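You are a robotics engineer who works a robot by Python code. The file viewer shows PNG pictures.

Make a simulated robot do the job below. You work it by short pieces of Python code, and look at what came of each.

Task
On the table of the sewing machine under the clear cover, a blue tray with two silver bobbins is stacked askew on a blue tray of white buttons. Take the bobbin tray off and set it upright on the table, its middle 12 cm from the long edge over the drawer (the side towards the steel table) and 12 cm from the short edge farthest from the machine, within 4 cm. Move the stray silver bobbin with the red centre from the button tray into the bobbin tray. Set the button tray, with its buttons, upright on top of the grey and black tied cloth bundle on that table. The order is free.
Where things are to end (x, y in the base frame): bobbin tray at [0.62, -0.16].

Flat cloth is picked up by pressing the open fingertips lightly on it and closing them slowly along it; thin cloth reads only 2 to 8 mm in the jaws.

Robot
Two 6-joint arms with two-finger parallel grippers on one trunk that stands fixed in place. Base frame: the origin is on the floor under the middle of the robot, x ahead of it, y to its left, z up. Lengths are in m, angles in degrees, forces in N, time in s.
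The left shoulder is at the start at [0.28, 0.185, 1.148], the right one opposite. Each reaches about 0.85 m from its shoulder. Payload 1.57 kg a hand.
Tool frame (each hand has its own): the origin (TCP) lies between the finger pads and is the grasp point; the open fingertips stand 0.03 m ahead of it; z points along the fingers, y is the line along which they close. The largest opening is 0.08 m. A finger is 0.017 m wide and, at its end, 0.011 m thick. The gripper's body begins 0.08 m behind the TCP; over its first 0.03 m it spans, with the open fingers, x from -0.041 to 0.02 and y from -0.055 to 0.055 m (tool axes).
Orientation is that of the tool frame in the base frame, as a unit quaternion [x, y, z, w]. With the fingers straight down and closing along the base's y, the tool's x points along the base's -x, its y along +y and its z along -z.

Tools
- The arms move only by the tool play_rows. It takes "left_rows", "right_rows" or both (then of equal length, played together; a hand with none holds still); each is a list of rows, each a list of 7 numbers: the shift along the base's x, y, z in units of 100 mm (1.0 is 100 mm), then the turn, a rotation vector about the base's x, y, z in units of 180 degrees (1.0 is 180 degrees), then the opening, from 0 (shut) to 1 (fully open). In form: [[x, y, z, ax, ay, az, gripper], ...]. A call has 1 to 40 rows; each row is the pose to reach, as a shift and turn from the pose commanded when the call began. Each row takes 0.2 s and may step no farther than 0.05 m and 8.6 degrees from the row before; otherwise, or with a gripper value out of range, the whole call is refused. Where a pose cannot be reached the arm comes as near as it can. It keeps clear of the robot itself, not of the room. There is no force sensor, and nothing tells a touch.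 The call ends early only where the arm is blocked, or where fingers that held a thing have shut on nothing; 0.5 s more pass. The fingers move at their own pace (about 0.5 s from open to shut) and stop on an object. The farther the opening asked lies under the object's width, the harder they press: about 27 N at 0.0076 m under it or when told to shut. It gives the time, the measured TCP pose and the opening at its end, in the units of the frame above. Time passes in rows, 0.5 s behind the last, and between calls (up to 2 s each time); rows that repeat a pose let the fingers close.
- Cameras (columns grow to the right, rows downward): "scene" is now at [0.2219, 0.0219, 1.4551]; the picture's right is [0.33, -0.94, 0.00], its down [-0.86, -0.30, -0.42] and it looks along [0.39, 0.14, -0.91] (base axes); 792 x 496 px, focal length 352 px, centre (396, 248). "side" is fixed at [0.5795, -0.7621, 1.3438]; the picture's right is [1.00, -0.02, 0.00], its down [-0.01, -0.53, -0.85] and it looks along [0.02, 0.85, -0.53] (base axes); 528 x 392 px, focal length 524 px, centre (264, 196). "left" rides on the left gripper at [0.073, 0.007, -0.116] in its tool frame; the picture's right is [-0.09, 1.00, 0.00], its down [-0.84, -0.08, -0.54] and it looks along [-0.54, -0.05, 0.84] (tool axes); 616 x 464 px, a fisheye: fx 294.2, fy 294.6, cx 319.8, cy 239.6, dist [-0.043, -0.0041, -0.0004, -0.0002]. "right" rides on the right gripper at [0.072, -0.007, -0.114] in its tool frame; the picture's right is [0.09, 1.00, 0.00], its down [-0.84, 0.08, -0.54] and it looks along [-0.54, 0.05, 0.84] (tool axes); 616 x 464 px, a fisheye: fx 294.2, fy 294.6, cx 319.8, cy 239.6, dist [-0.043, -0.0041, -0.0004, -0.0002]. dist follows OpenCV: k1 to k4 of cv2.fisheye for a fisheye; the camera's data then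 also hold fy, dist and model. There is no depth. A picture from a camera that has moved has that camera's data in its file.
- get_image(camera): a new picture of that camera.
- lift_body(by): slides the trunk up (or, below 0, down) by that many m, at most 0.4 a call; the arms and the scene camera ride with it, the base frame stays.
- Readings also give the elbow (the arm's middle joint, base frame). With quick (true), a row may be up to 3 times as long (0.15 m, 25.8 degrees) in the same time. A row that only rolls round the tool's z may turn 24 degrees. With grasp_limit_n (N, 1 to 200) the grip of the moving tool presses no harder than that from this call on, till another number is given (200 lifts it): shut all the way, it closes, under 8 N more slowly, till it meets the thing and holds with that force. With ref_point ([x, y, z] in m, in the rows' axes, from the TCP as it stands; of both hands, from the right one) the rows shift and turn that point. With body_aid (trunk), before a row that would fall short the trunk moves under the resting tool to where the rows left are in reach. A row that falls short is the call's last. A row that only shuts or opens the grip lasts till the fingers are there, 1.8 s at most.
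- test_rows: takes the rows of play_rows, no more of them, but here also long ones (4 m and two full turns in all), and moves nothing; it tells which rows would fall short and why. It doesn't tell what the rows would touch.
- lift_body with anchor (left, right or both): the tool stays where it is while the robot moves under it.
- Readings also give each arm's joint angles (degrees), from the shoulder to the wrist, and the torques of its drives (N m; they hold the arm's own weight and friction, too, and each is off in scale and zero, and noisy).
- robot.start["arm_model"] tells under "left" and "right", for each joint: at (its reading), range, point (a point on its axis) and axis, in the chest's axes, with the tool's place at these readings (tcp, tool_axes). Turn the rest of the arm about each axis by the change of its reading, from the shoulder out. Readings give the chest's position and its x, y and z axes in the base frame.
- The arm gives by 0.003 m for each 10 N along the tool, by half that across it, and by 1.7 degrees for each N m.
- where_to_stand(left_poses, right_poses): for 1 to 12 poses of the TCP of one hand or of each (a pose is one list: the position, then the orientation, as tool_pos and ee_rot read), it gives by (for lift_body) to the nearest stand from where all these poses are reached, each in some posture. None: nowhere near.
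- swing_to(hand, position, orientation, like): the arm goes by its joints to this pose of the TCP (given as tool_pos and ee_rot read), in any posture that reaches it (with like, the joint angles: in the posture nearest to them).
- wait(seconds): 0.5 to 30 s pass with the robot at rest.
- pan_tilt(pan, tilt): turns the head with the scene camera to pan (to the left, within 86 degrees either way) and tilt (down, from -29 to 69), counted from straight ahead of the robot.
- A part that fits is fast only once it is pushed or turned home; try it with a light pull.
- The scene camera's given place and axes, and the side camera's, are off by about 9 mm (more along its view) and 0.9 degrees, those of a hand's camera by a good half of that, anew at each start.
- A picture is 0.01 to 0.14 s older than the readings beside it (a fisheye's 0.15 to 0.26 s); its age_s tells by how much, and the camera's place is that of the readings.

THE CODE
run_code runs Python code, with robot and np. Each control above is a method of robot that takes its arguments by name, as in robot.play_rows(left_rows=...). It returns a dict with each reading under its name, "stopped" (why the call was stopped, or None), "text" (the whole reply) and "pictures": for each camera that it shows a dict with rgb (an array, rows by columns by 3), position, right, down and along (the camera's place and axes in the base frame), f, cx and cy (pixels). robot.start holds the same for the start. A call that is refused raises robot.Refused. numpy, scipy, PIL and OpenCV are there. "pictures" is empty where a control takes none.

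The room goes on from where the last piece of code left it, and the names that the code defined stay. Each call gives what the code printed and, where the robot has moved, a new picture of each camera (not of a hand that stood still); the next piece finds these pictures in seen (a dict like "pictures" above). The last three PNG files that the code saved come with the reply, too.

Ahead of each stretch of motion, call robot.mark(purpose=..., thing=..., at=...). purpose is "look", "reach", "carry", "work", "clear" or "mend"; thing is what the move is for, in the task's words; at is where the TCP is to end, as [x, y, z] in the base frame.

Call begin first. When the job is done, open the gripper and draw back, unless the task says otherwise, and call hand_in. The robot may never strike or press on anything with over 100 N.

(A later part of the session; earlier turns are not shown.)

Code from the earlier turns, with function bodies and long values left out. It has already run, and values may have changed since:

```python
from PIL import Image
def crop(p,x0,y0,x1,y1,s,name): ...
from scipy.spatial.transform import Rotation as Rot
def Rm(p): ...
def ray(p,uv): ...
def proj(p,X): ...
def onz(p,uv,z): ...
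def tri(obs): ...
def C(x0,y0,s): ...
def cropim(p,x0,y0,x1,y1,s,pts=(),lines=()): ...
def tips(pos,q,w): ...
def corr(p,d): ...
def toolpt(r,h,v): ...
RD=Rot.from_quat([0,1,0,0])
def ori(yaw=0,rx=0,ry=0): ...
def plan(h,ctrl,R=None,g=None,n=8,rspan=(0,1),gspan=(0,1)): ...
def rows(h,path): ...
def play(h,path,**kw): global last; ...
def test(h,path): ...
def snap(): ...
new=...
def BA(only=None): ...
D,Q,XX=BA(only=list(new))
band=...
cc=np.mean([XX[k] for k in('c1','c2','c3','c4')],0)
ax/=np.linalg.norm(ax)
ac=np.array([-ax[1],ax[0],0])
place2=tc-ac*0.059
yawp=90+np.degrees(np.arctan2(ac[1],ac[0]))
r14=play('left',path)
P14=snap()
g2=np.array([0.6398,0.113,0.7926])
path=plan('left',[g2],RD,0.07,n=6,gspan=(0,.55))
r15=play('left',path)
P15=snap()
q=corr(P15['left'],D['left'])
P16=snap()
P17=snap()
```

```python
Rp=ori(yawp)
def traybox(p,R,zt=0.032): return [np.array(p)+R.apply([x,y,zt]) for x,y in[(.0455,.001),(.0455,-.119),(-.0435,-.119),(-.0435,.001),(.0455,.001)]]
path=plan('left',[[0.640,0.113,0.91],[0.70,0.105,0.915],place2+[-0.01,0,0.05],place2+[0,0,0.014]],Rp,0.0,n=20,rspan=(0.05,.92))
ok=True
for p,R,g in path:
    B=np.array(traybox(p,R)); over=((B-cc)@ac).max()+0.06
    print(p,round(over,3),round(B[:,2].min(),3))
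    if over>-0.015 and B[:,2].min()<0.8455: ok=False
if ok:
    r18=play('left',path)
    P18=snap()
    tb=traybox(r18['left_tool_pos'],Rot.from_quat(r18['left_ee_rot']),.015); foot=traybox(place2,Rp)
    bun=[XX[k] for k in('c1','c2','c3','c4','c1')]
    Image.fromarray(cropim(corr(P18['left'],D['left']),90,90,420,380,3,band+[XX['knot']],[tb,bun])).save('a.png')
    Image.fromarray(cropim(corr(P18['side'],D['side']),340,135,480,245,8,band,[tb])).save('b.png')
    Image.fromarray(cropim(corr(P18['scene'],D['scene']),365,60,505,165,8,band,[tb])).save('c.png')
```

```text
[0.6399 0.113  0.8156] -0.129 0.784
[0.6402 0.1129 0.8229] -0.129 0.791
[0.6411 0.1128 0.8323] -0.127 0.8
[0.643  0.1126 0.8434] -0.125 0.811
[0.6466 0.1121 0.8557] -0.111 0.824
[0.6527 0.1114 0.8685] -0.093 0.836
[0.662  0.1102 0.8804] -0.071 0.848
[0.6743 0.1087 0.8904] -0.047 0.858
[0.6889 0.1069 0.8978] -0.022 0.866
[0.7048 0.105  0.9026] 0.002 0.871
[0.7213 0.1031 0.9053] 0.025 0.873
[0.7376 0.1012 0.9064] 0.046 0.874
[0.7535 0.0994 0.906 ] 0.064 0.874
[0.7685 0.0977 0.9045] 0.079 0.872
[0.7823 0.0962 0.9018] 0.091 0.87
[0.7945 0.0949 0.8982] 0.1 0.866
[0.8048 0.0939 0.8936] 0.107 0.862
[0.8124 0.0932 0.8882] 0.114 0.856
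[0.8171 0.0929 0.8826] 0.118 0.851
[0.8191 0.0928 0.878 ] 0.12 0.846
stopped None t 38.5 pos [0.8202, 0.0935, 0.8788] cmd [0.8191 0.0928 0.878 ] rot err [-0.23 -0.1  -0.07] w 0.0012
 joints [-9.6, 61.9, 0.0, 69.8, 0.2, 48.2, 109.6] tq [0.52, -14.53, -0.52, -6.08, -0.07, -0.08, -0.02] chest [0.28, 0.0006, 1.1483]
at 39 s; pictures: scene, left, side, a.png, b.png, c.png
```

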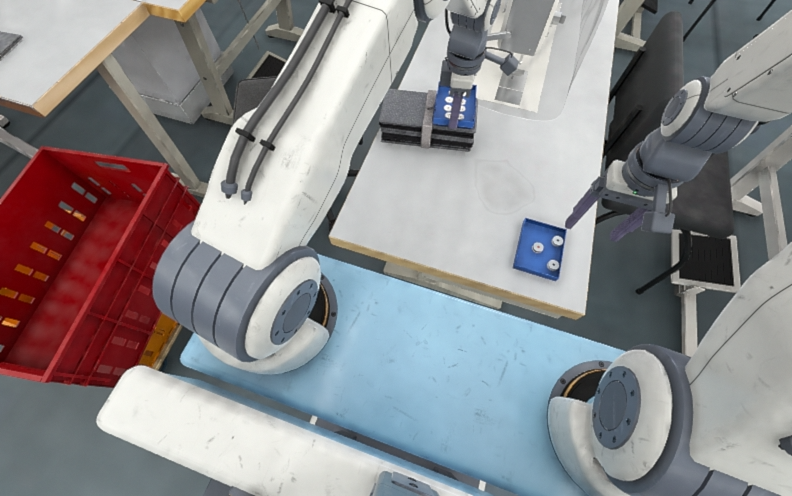

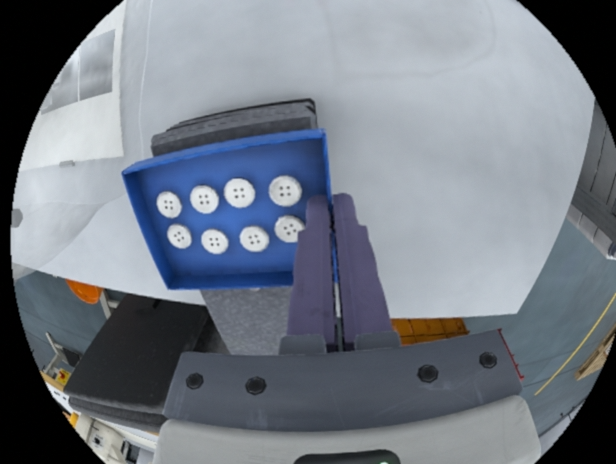

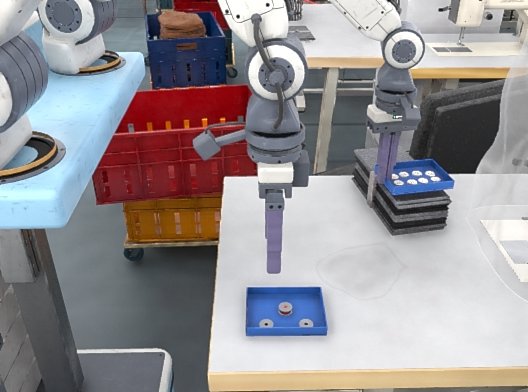

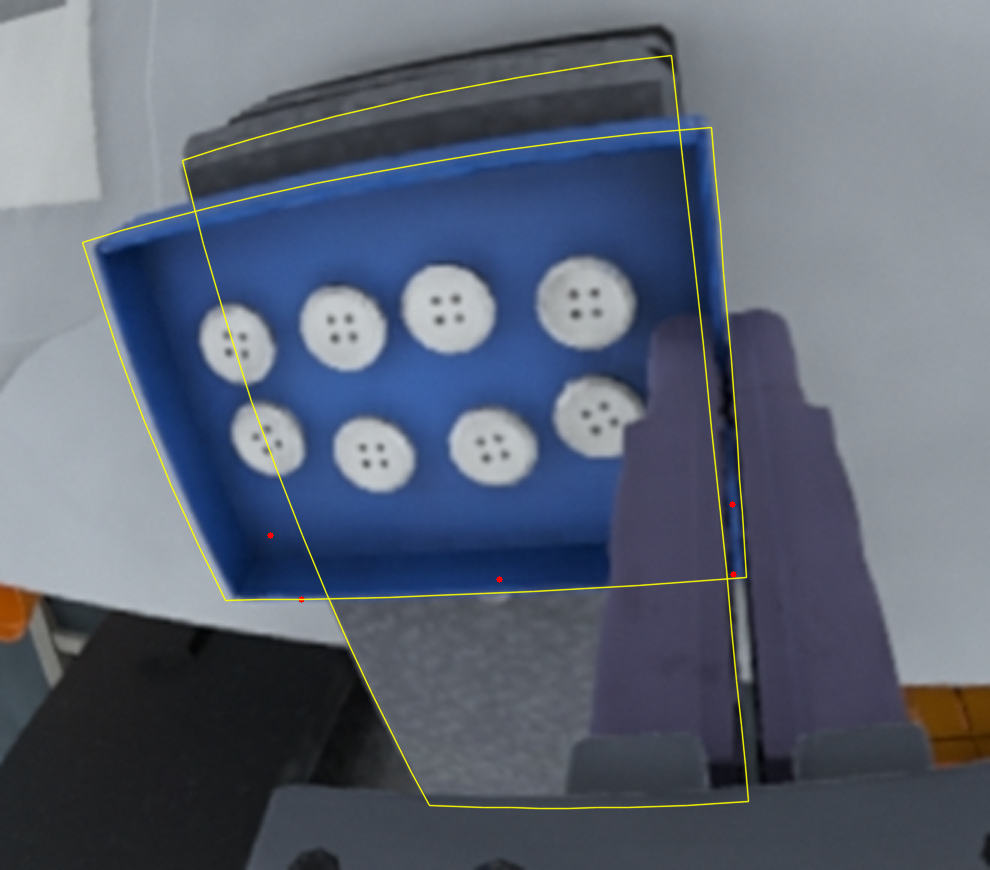

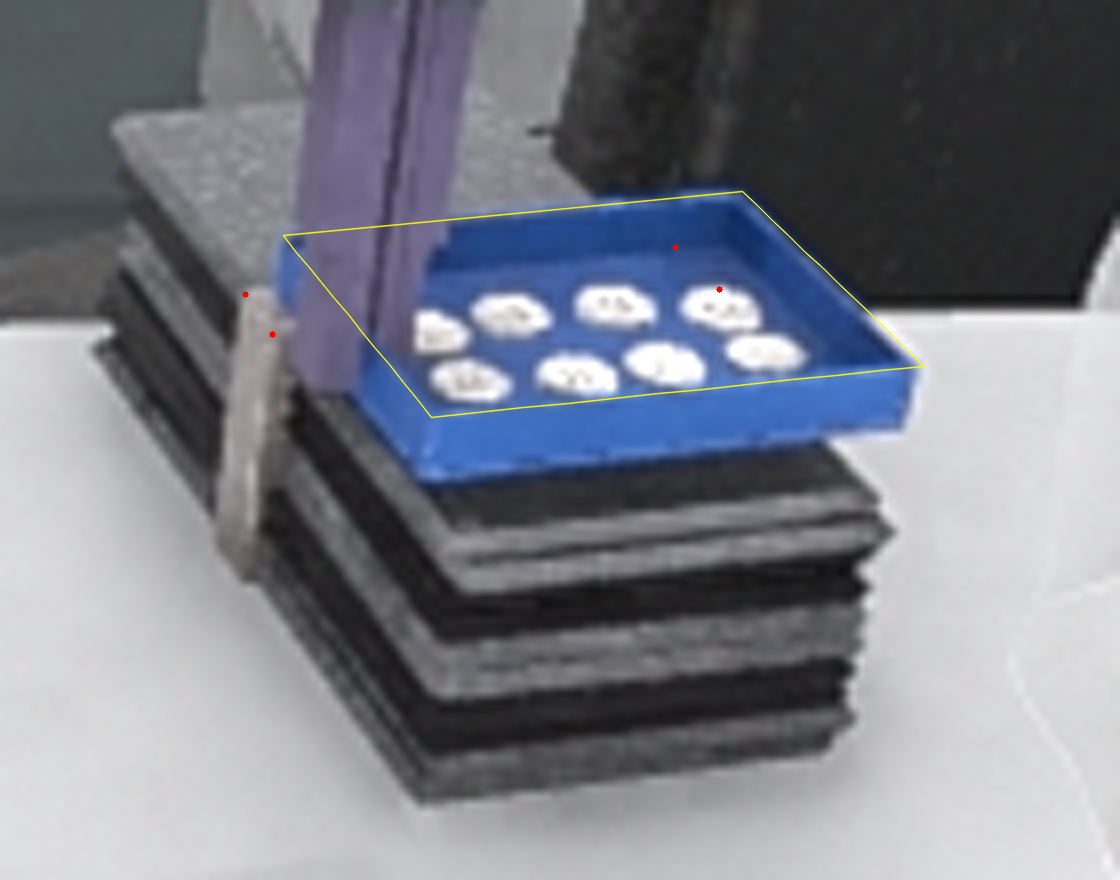

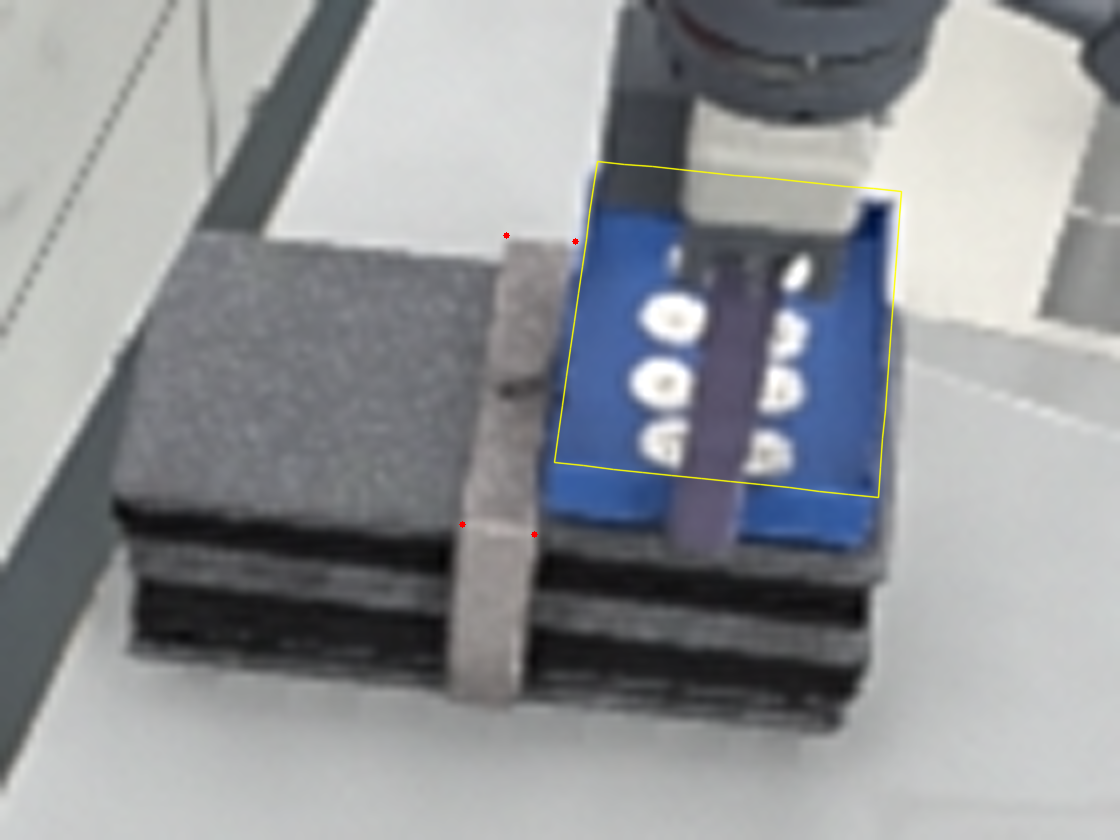

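```python
place2=place2+ax*0.002; place2[2]=0.8632
robot.mark(purpose='carry',thing='blue tray of white buttons',at=place2.tolist())
r19=play('left',plan('left',[place2],n=5))
P19=snap()
tb=traybox(r19['left_tool_pos'],Rot.from_quat(r19['left_ee_rot']),.015)
Image.fromarray(cropim(corr(P19['left'],D['left']),90,90,420,380,3,band+[XX['knot']],[tb,bun])).save('a.png')
Image.fromarray(cropim(corr(P19['side'],D['side']),340,135,480,245,8,band,[tb])).save('b.png')
Image.fromarray(np.hstack([cropim(P19['scene'],405,70,495,160,7),cropim(P19['right'],435,290,535,380,7)])).save('c.png')
```

```text
stopped None t 40.0 pos [0.8201, 0.0911, 0.8651] cmd [0.8195 0.0908 0.8632] rot err [-0.   -0.   -0.07] w 0.0012
 joints [-9.8, 63.6, 0.0, 69.2, 0.0, 47.1, 110.0] tq [0.74, -13.75, -0.54, -5.21, 0.0, 0.03, -0.06] chest [0.2799, 0.0006, 1.1484]
at 40 s; pictures: scene, left, side, a.png, b.png, c.png
```

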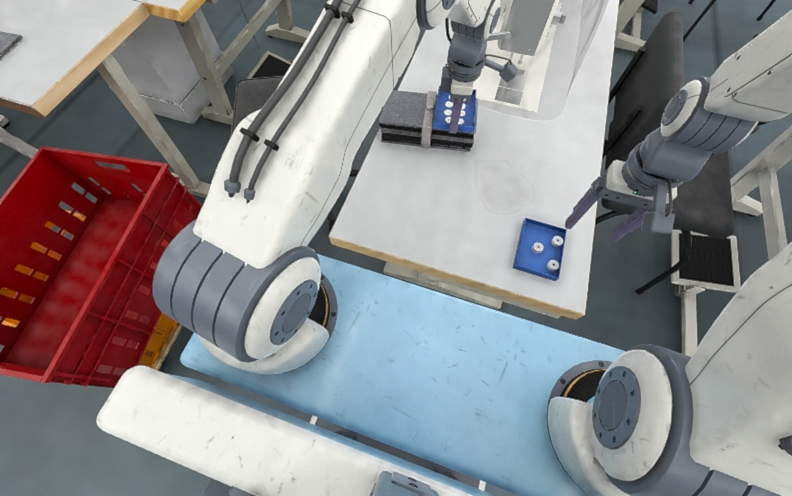

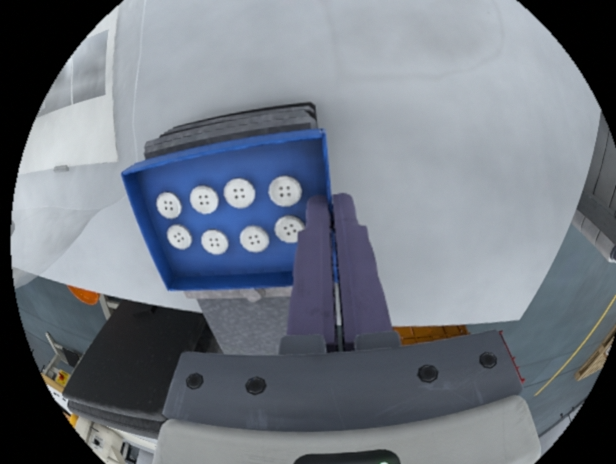

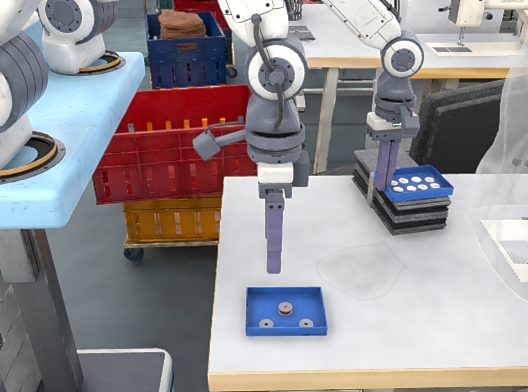

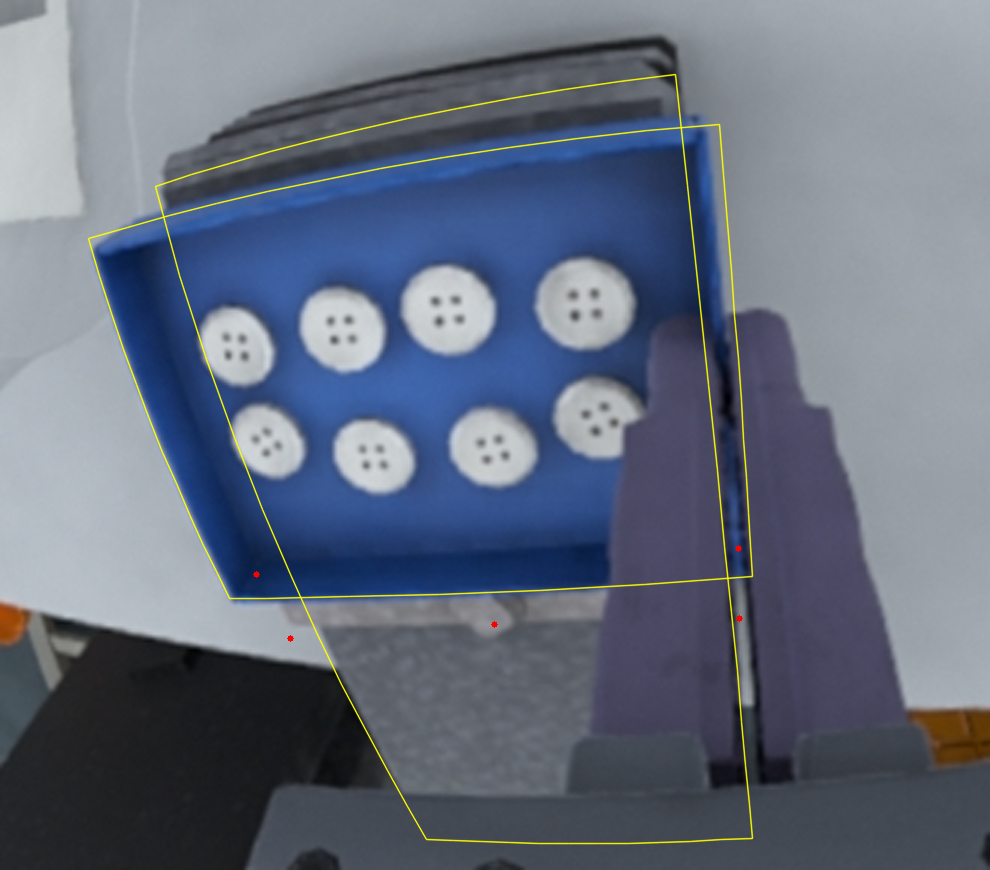

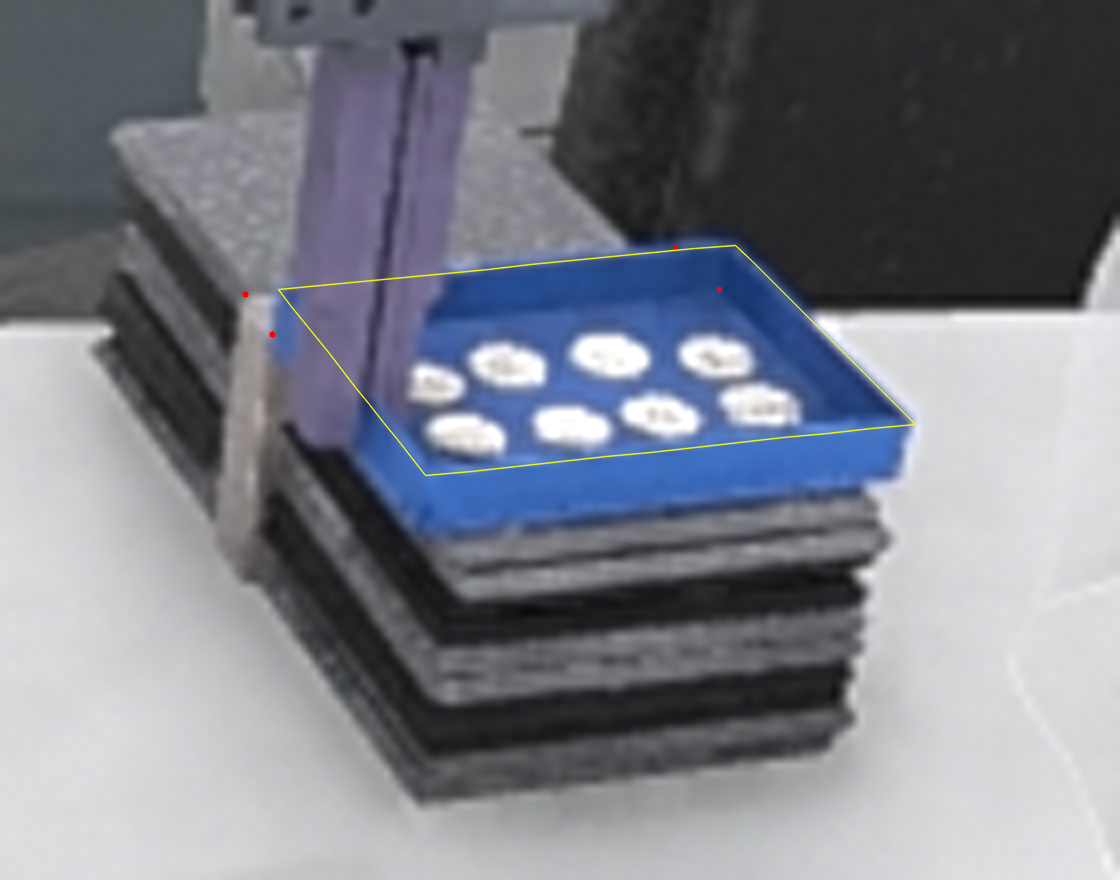

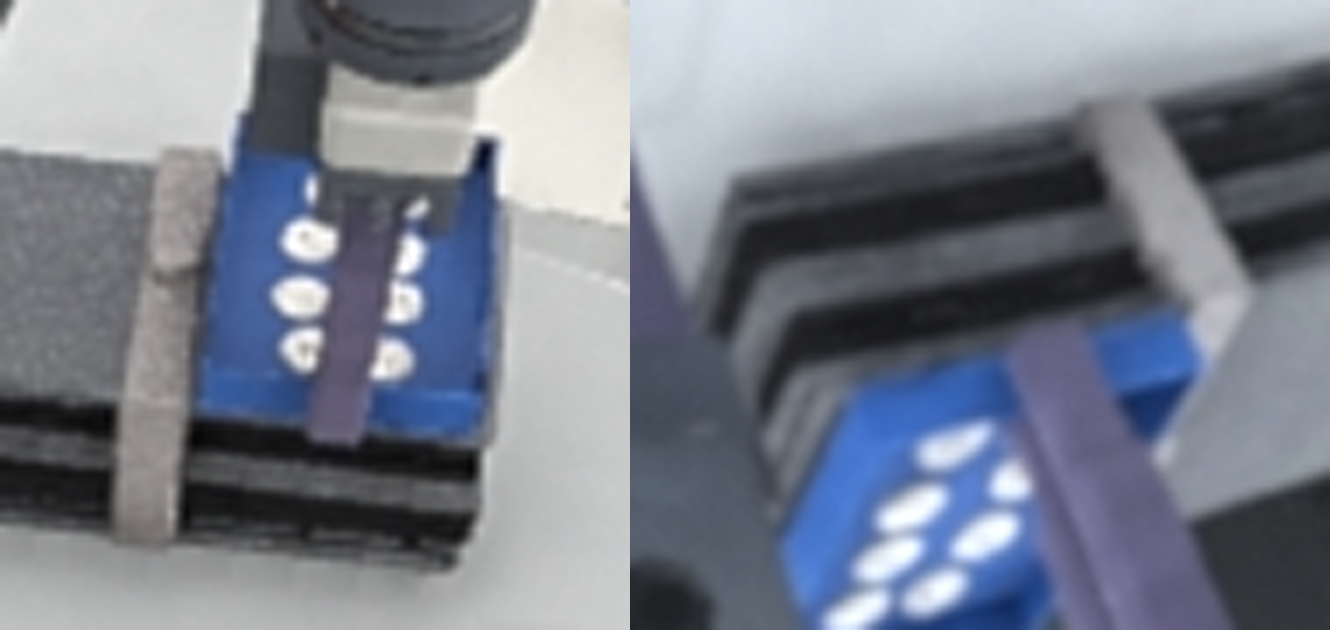

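```python
parkL=np.array([0.74,0.13,0.98])
robot.mark(purpose='clear',thing='blue tray of white buttons',at=parkL.tolist())
p1=place2+[0,0,0.002]
r20=play('left',[(p1,Rp,0.1)]*2)
if r20['left_width']>0.005:
    path=plan('left',[p1+[0,0,0.06],p1+[0,0,0.10],parkL],Rp,0.8,n=9,gspan=(.35,1))
    print(np.array([list(p-p1)+[g] for p,_,g in path]))
    r21=play('left',path)
P21=snap()
Image.fromarray(cropim(P21['side'],340,135,480,245,8)).save('b.png')
Image.fromarray(cropim(P21['scene'],365,60,595,300,4)).save('c.png')
```

```text
stopped None t 40.5 pos [0.8207, 0.0908, 0.8655] cmd [0.8195 0.0908 0.8652] rot err [-0.   -0.   -0.07] w 0.0086
 joints [-9.9, 63.5, 0.0, 69.3, 0.0, 47.2, 110.1] tq [0.65, -14.14, -0.54, -5.64, 0.01, -0.07, -0.06] chest [0.2799, 0.0006, 1.1484]
[[-0.      0.      0.0095  0.1   ]
 [-0.0003  0.0001  0.0258  0.1   ]
 [-0.0019  0.0009  0.0468  0.1   ]
 [-0.0078  0.0038  0.0697  0.181 ]
 [-0.021   0.0104  0.0895  0.342 ]
 [-0.0391  0.0193  0.1022  0.4969]
 [-0.0569  0.0281  0.1093  0.6331]
 [-0.071   0.035   0.1131  0.7383]
 [-0.0795  0.0392  0.1148  0.8   ]]
stopped None t 42.8 pos [0.7402, 0.1294, 0.9809] cmd [0.74 0.13 0.98] rot err [ 0.06  0.25 -0.07] w 0.0644
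 joints [-6.9, 38.3, 0.0, 96.1, -0.2, 45.7, 107.2] tq [0.97, -12.05, -0.5, -5.88, -0.1, 0.03, -0.05] chest [0.2801, 0.0006, 1.1483]
at 43 s; pictures: scene, left, side, b.png, c.png
```

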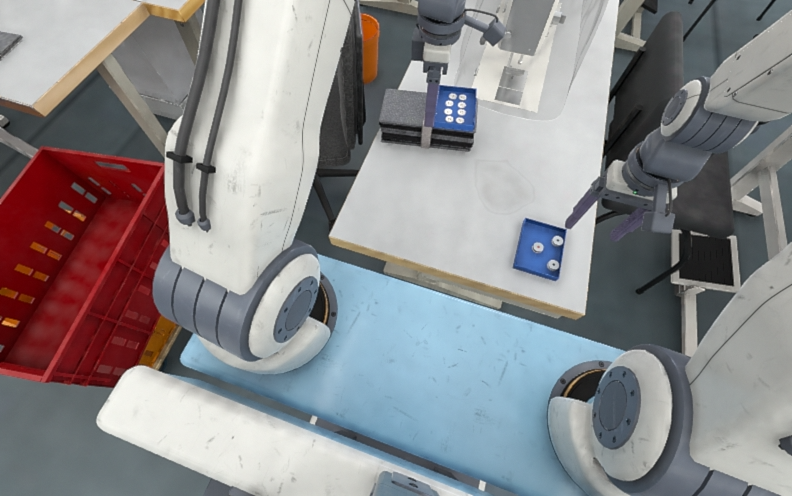

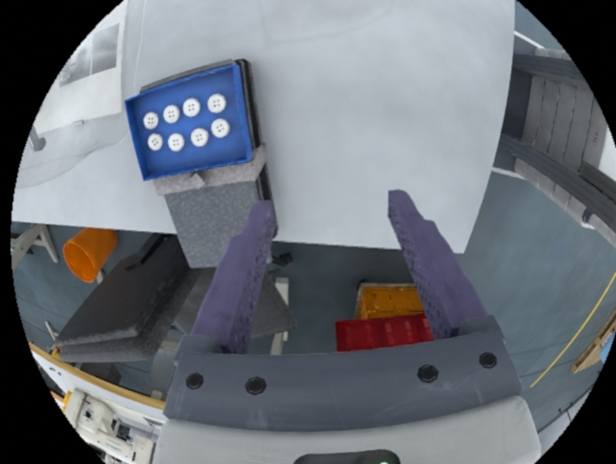

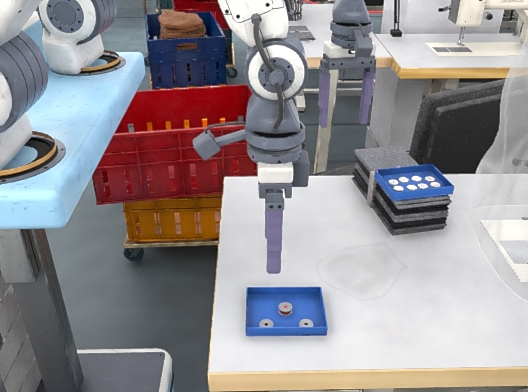

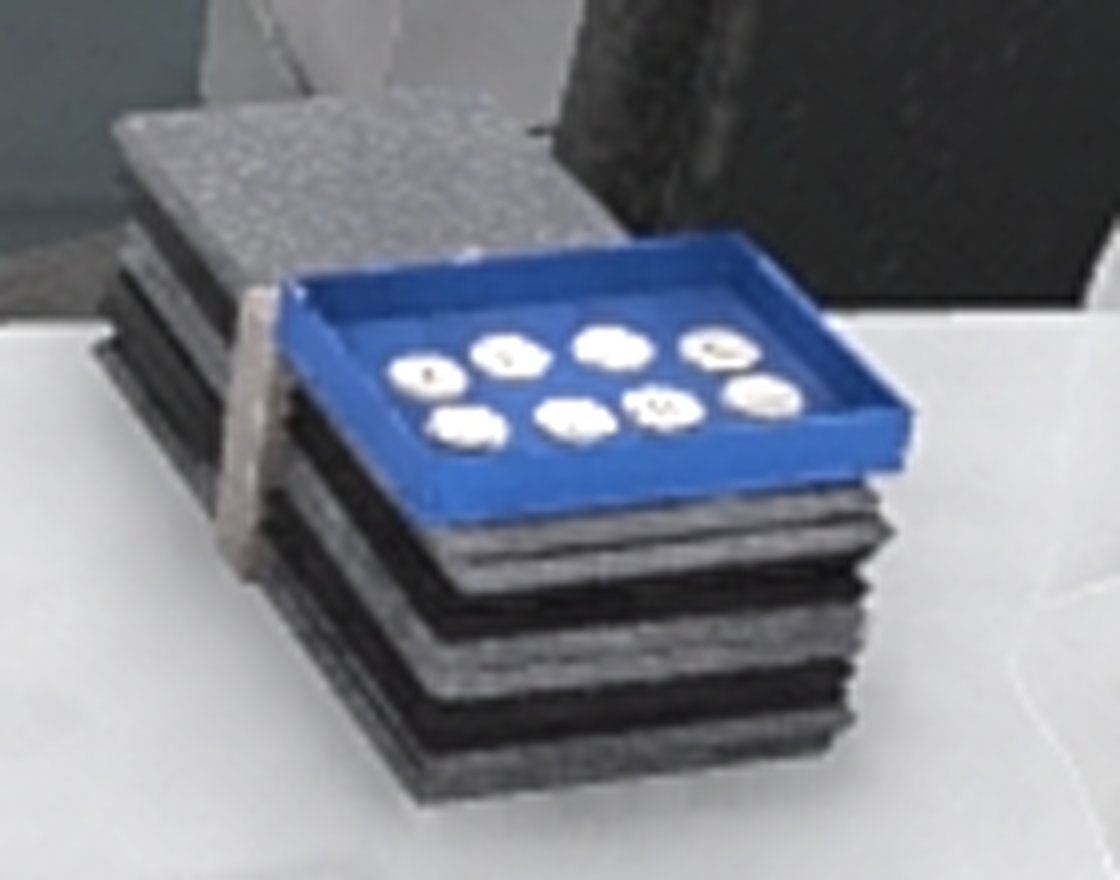

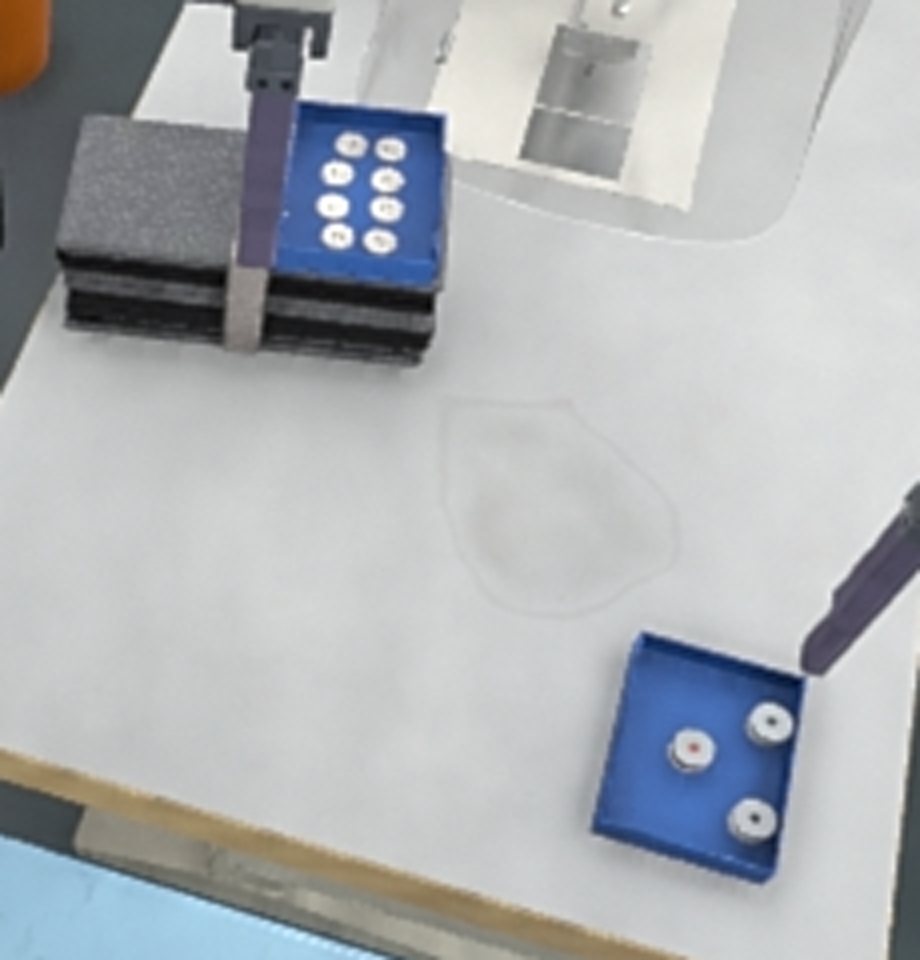

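Request:
hand_in()

```text
Handed in.
```

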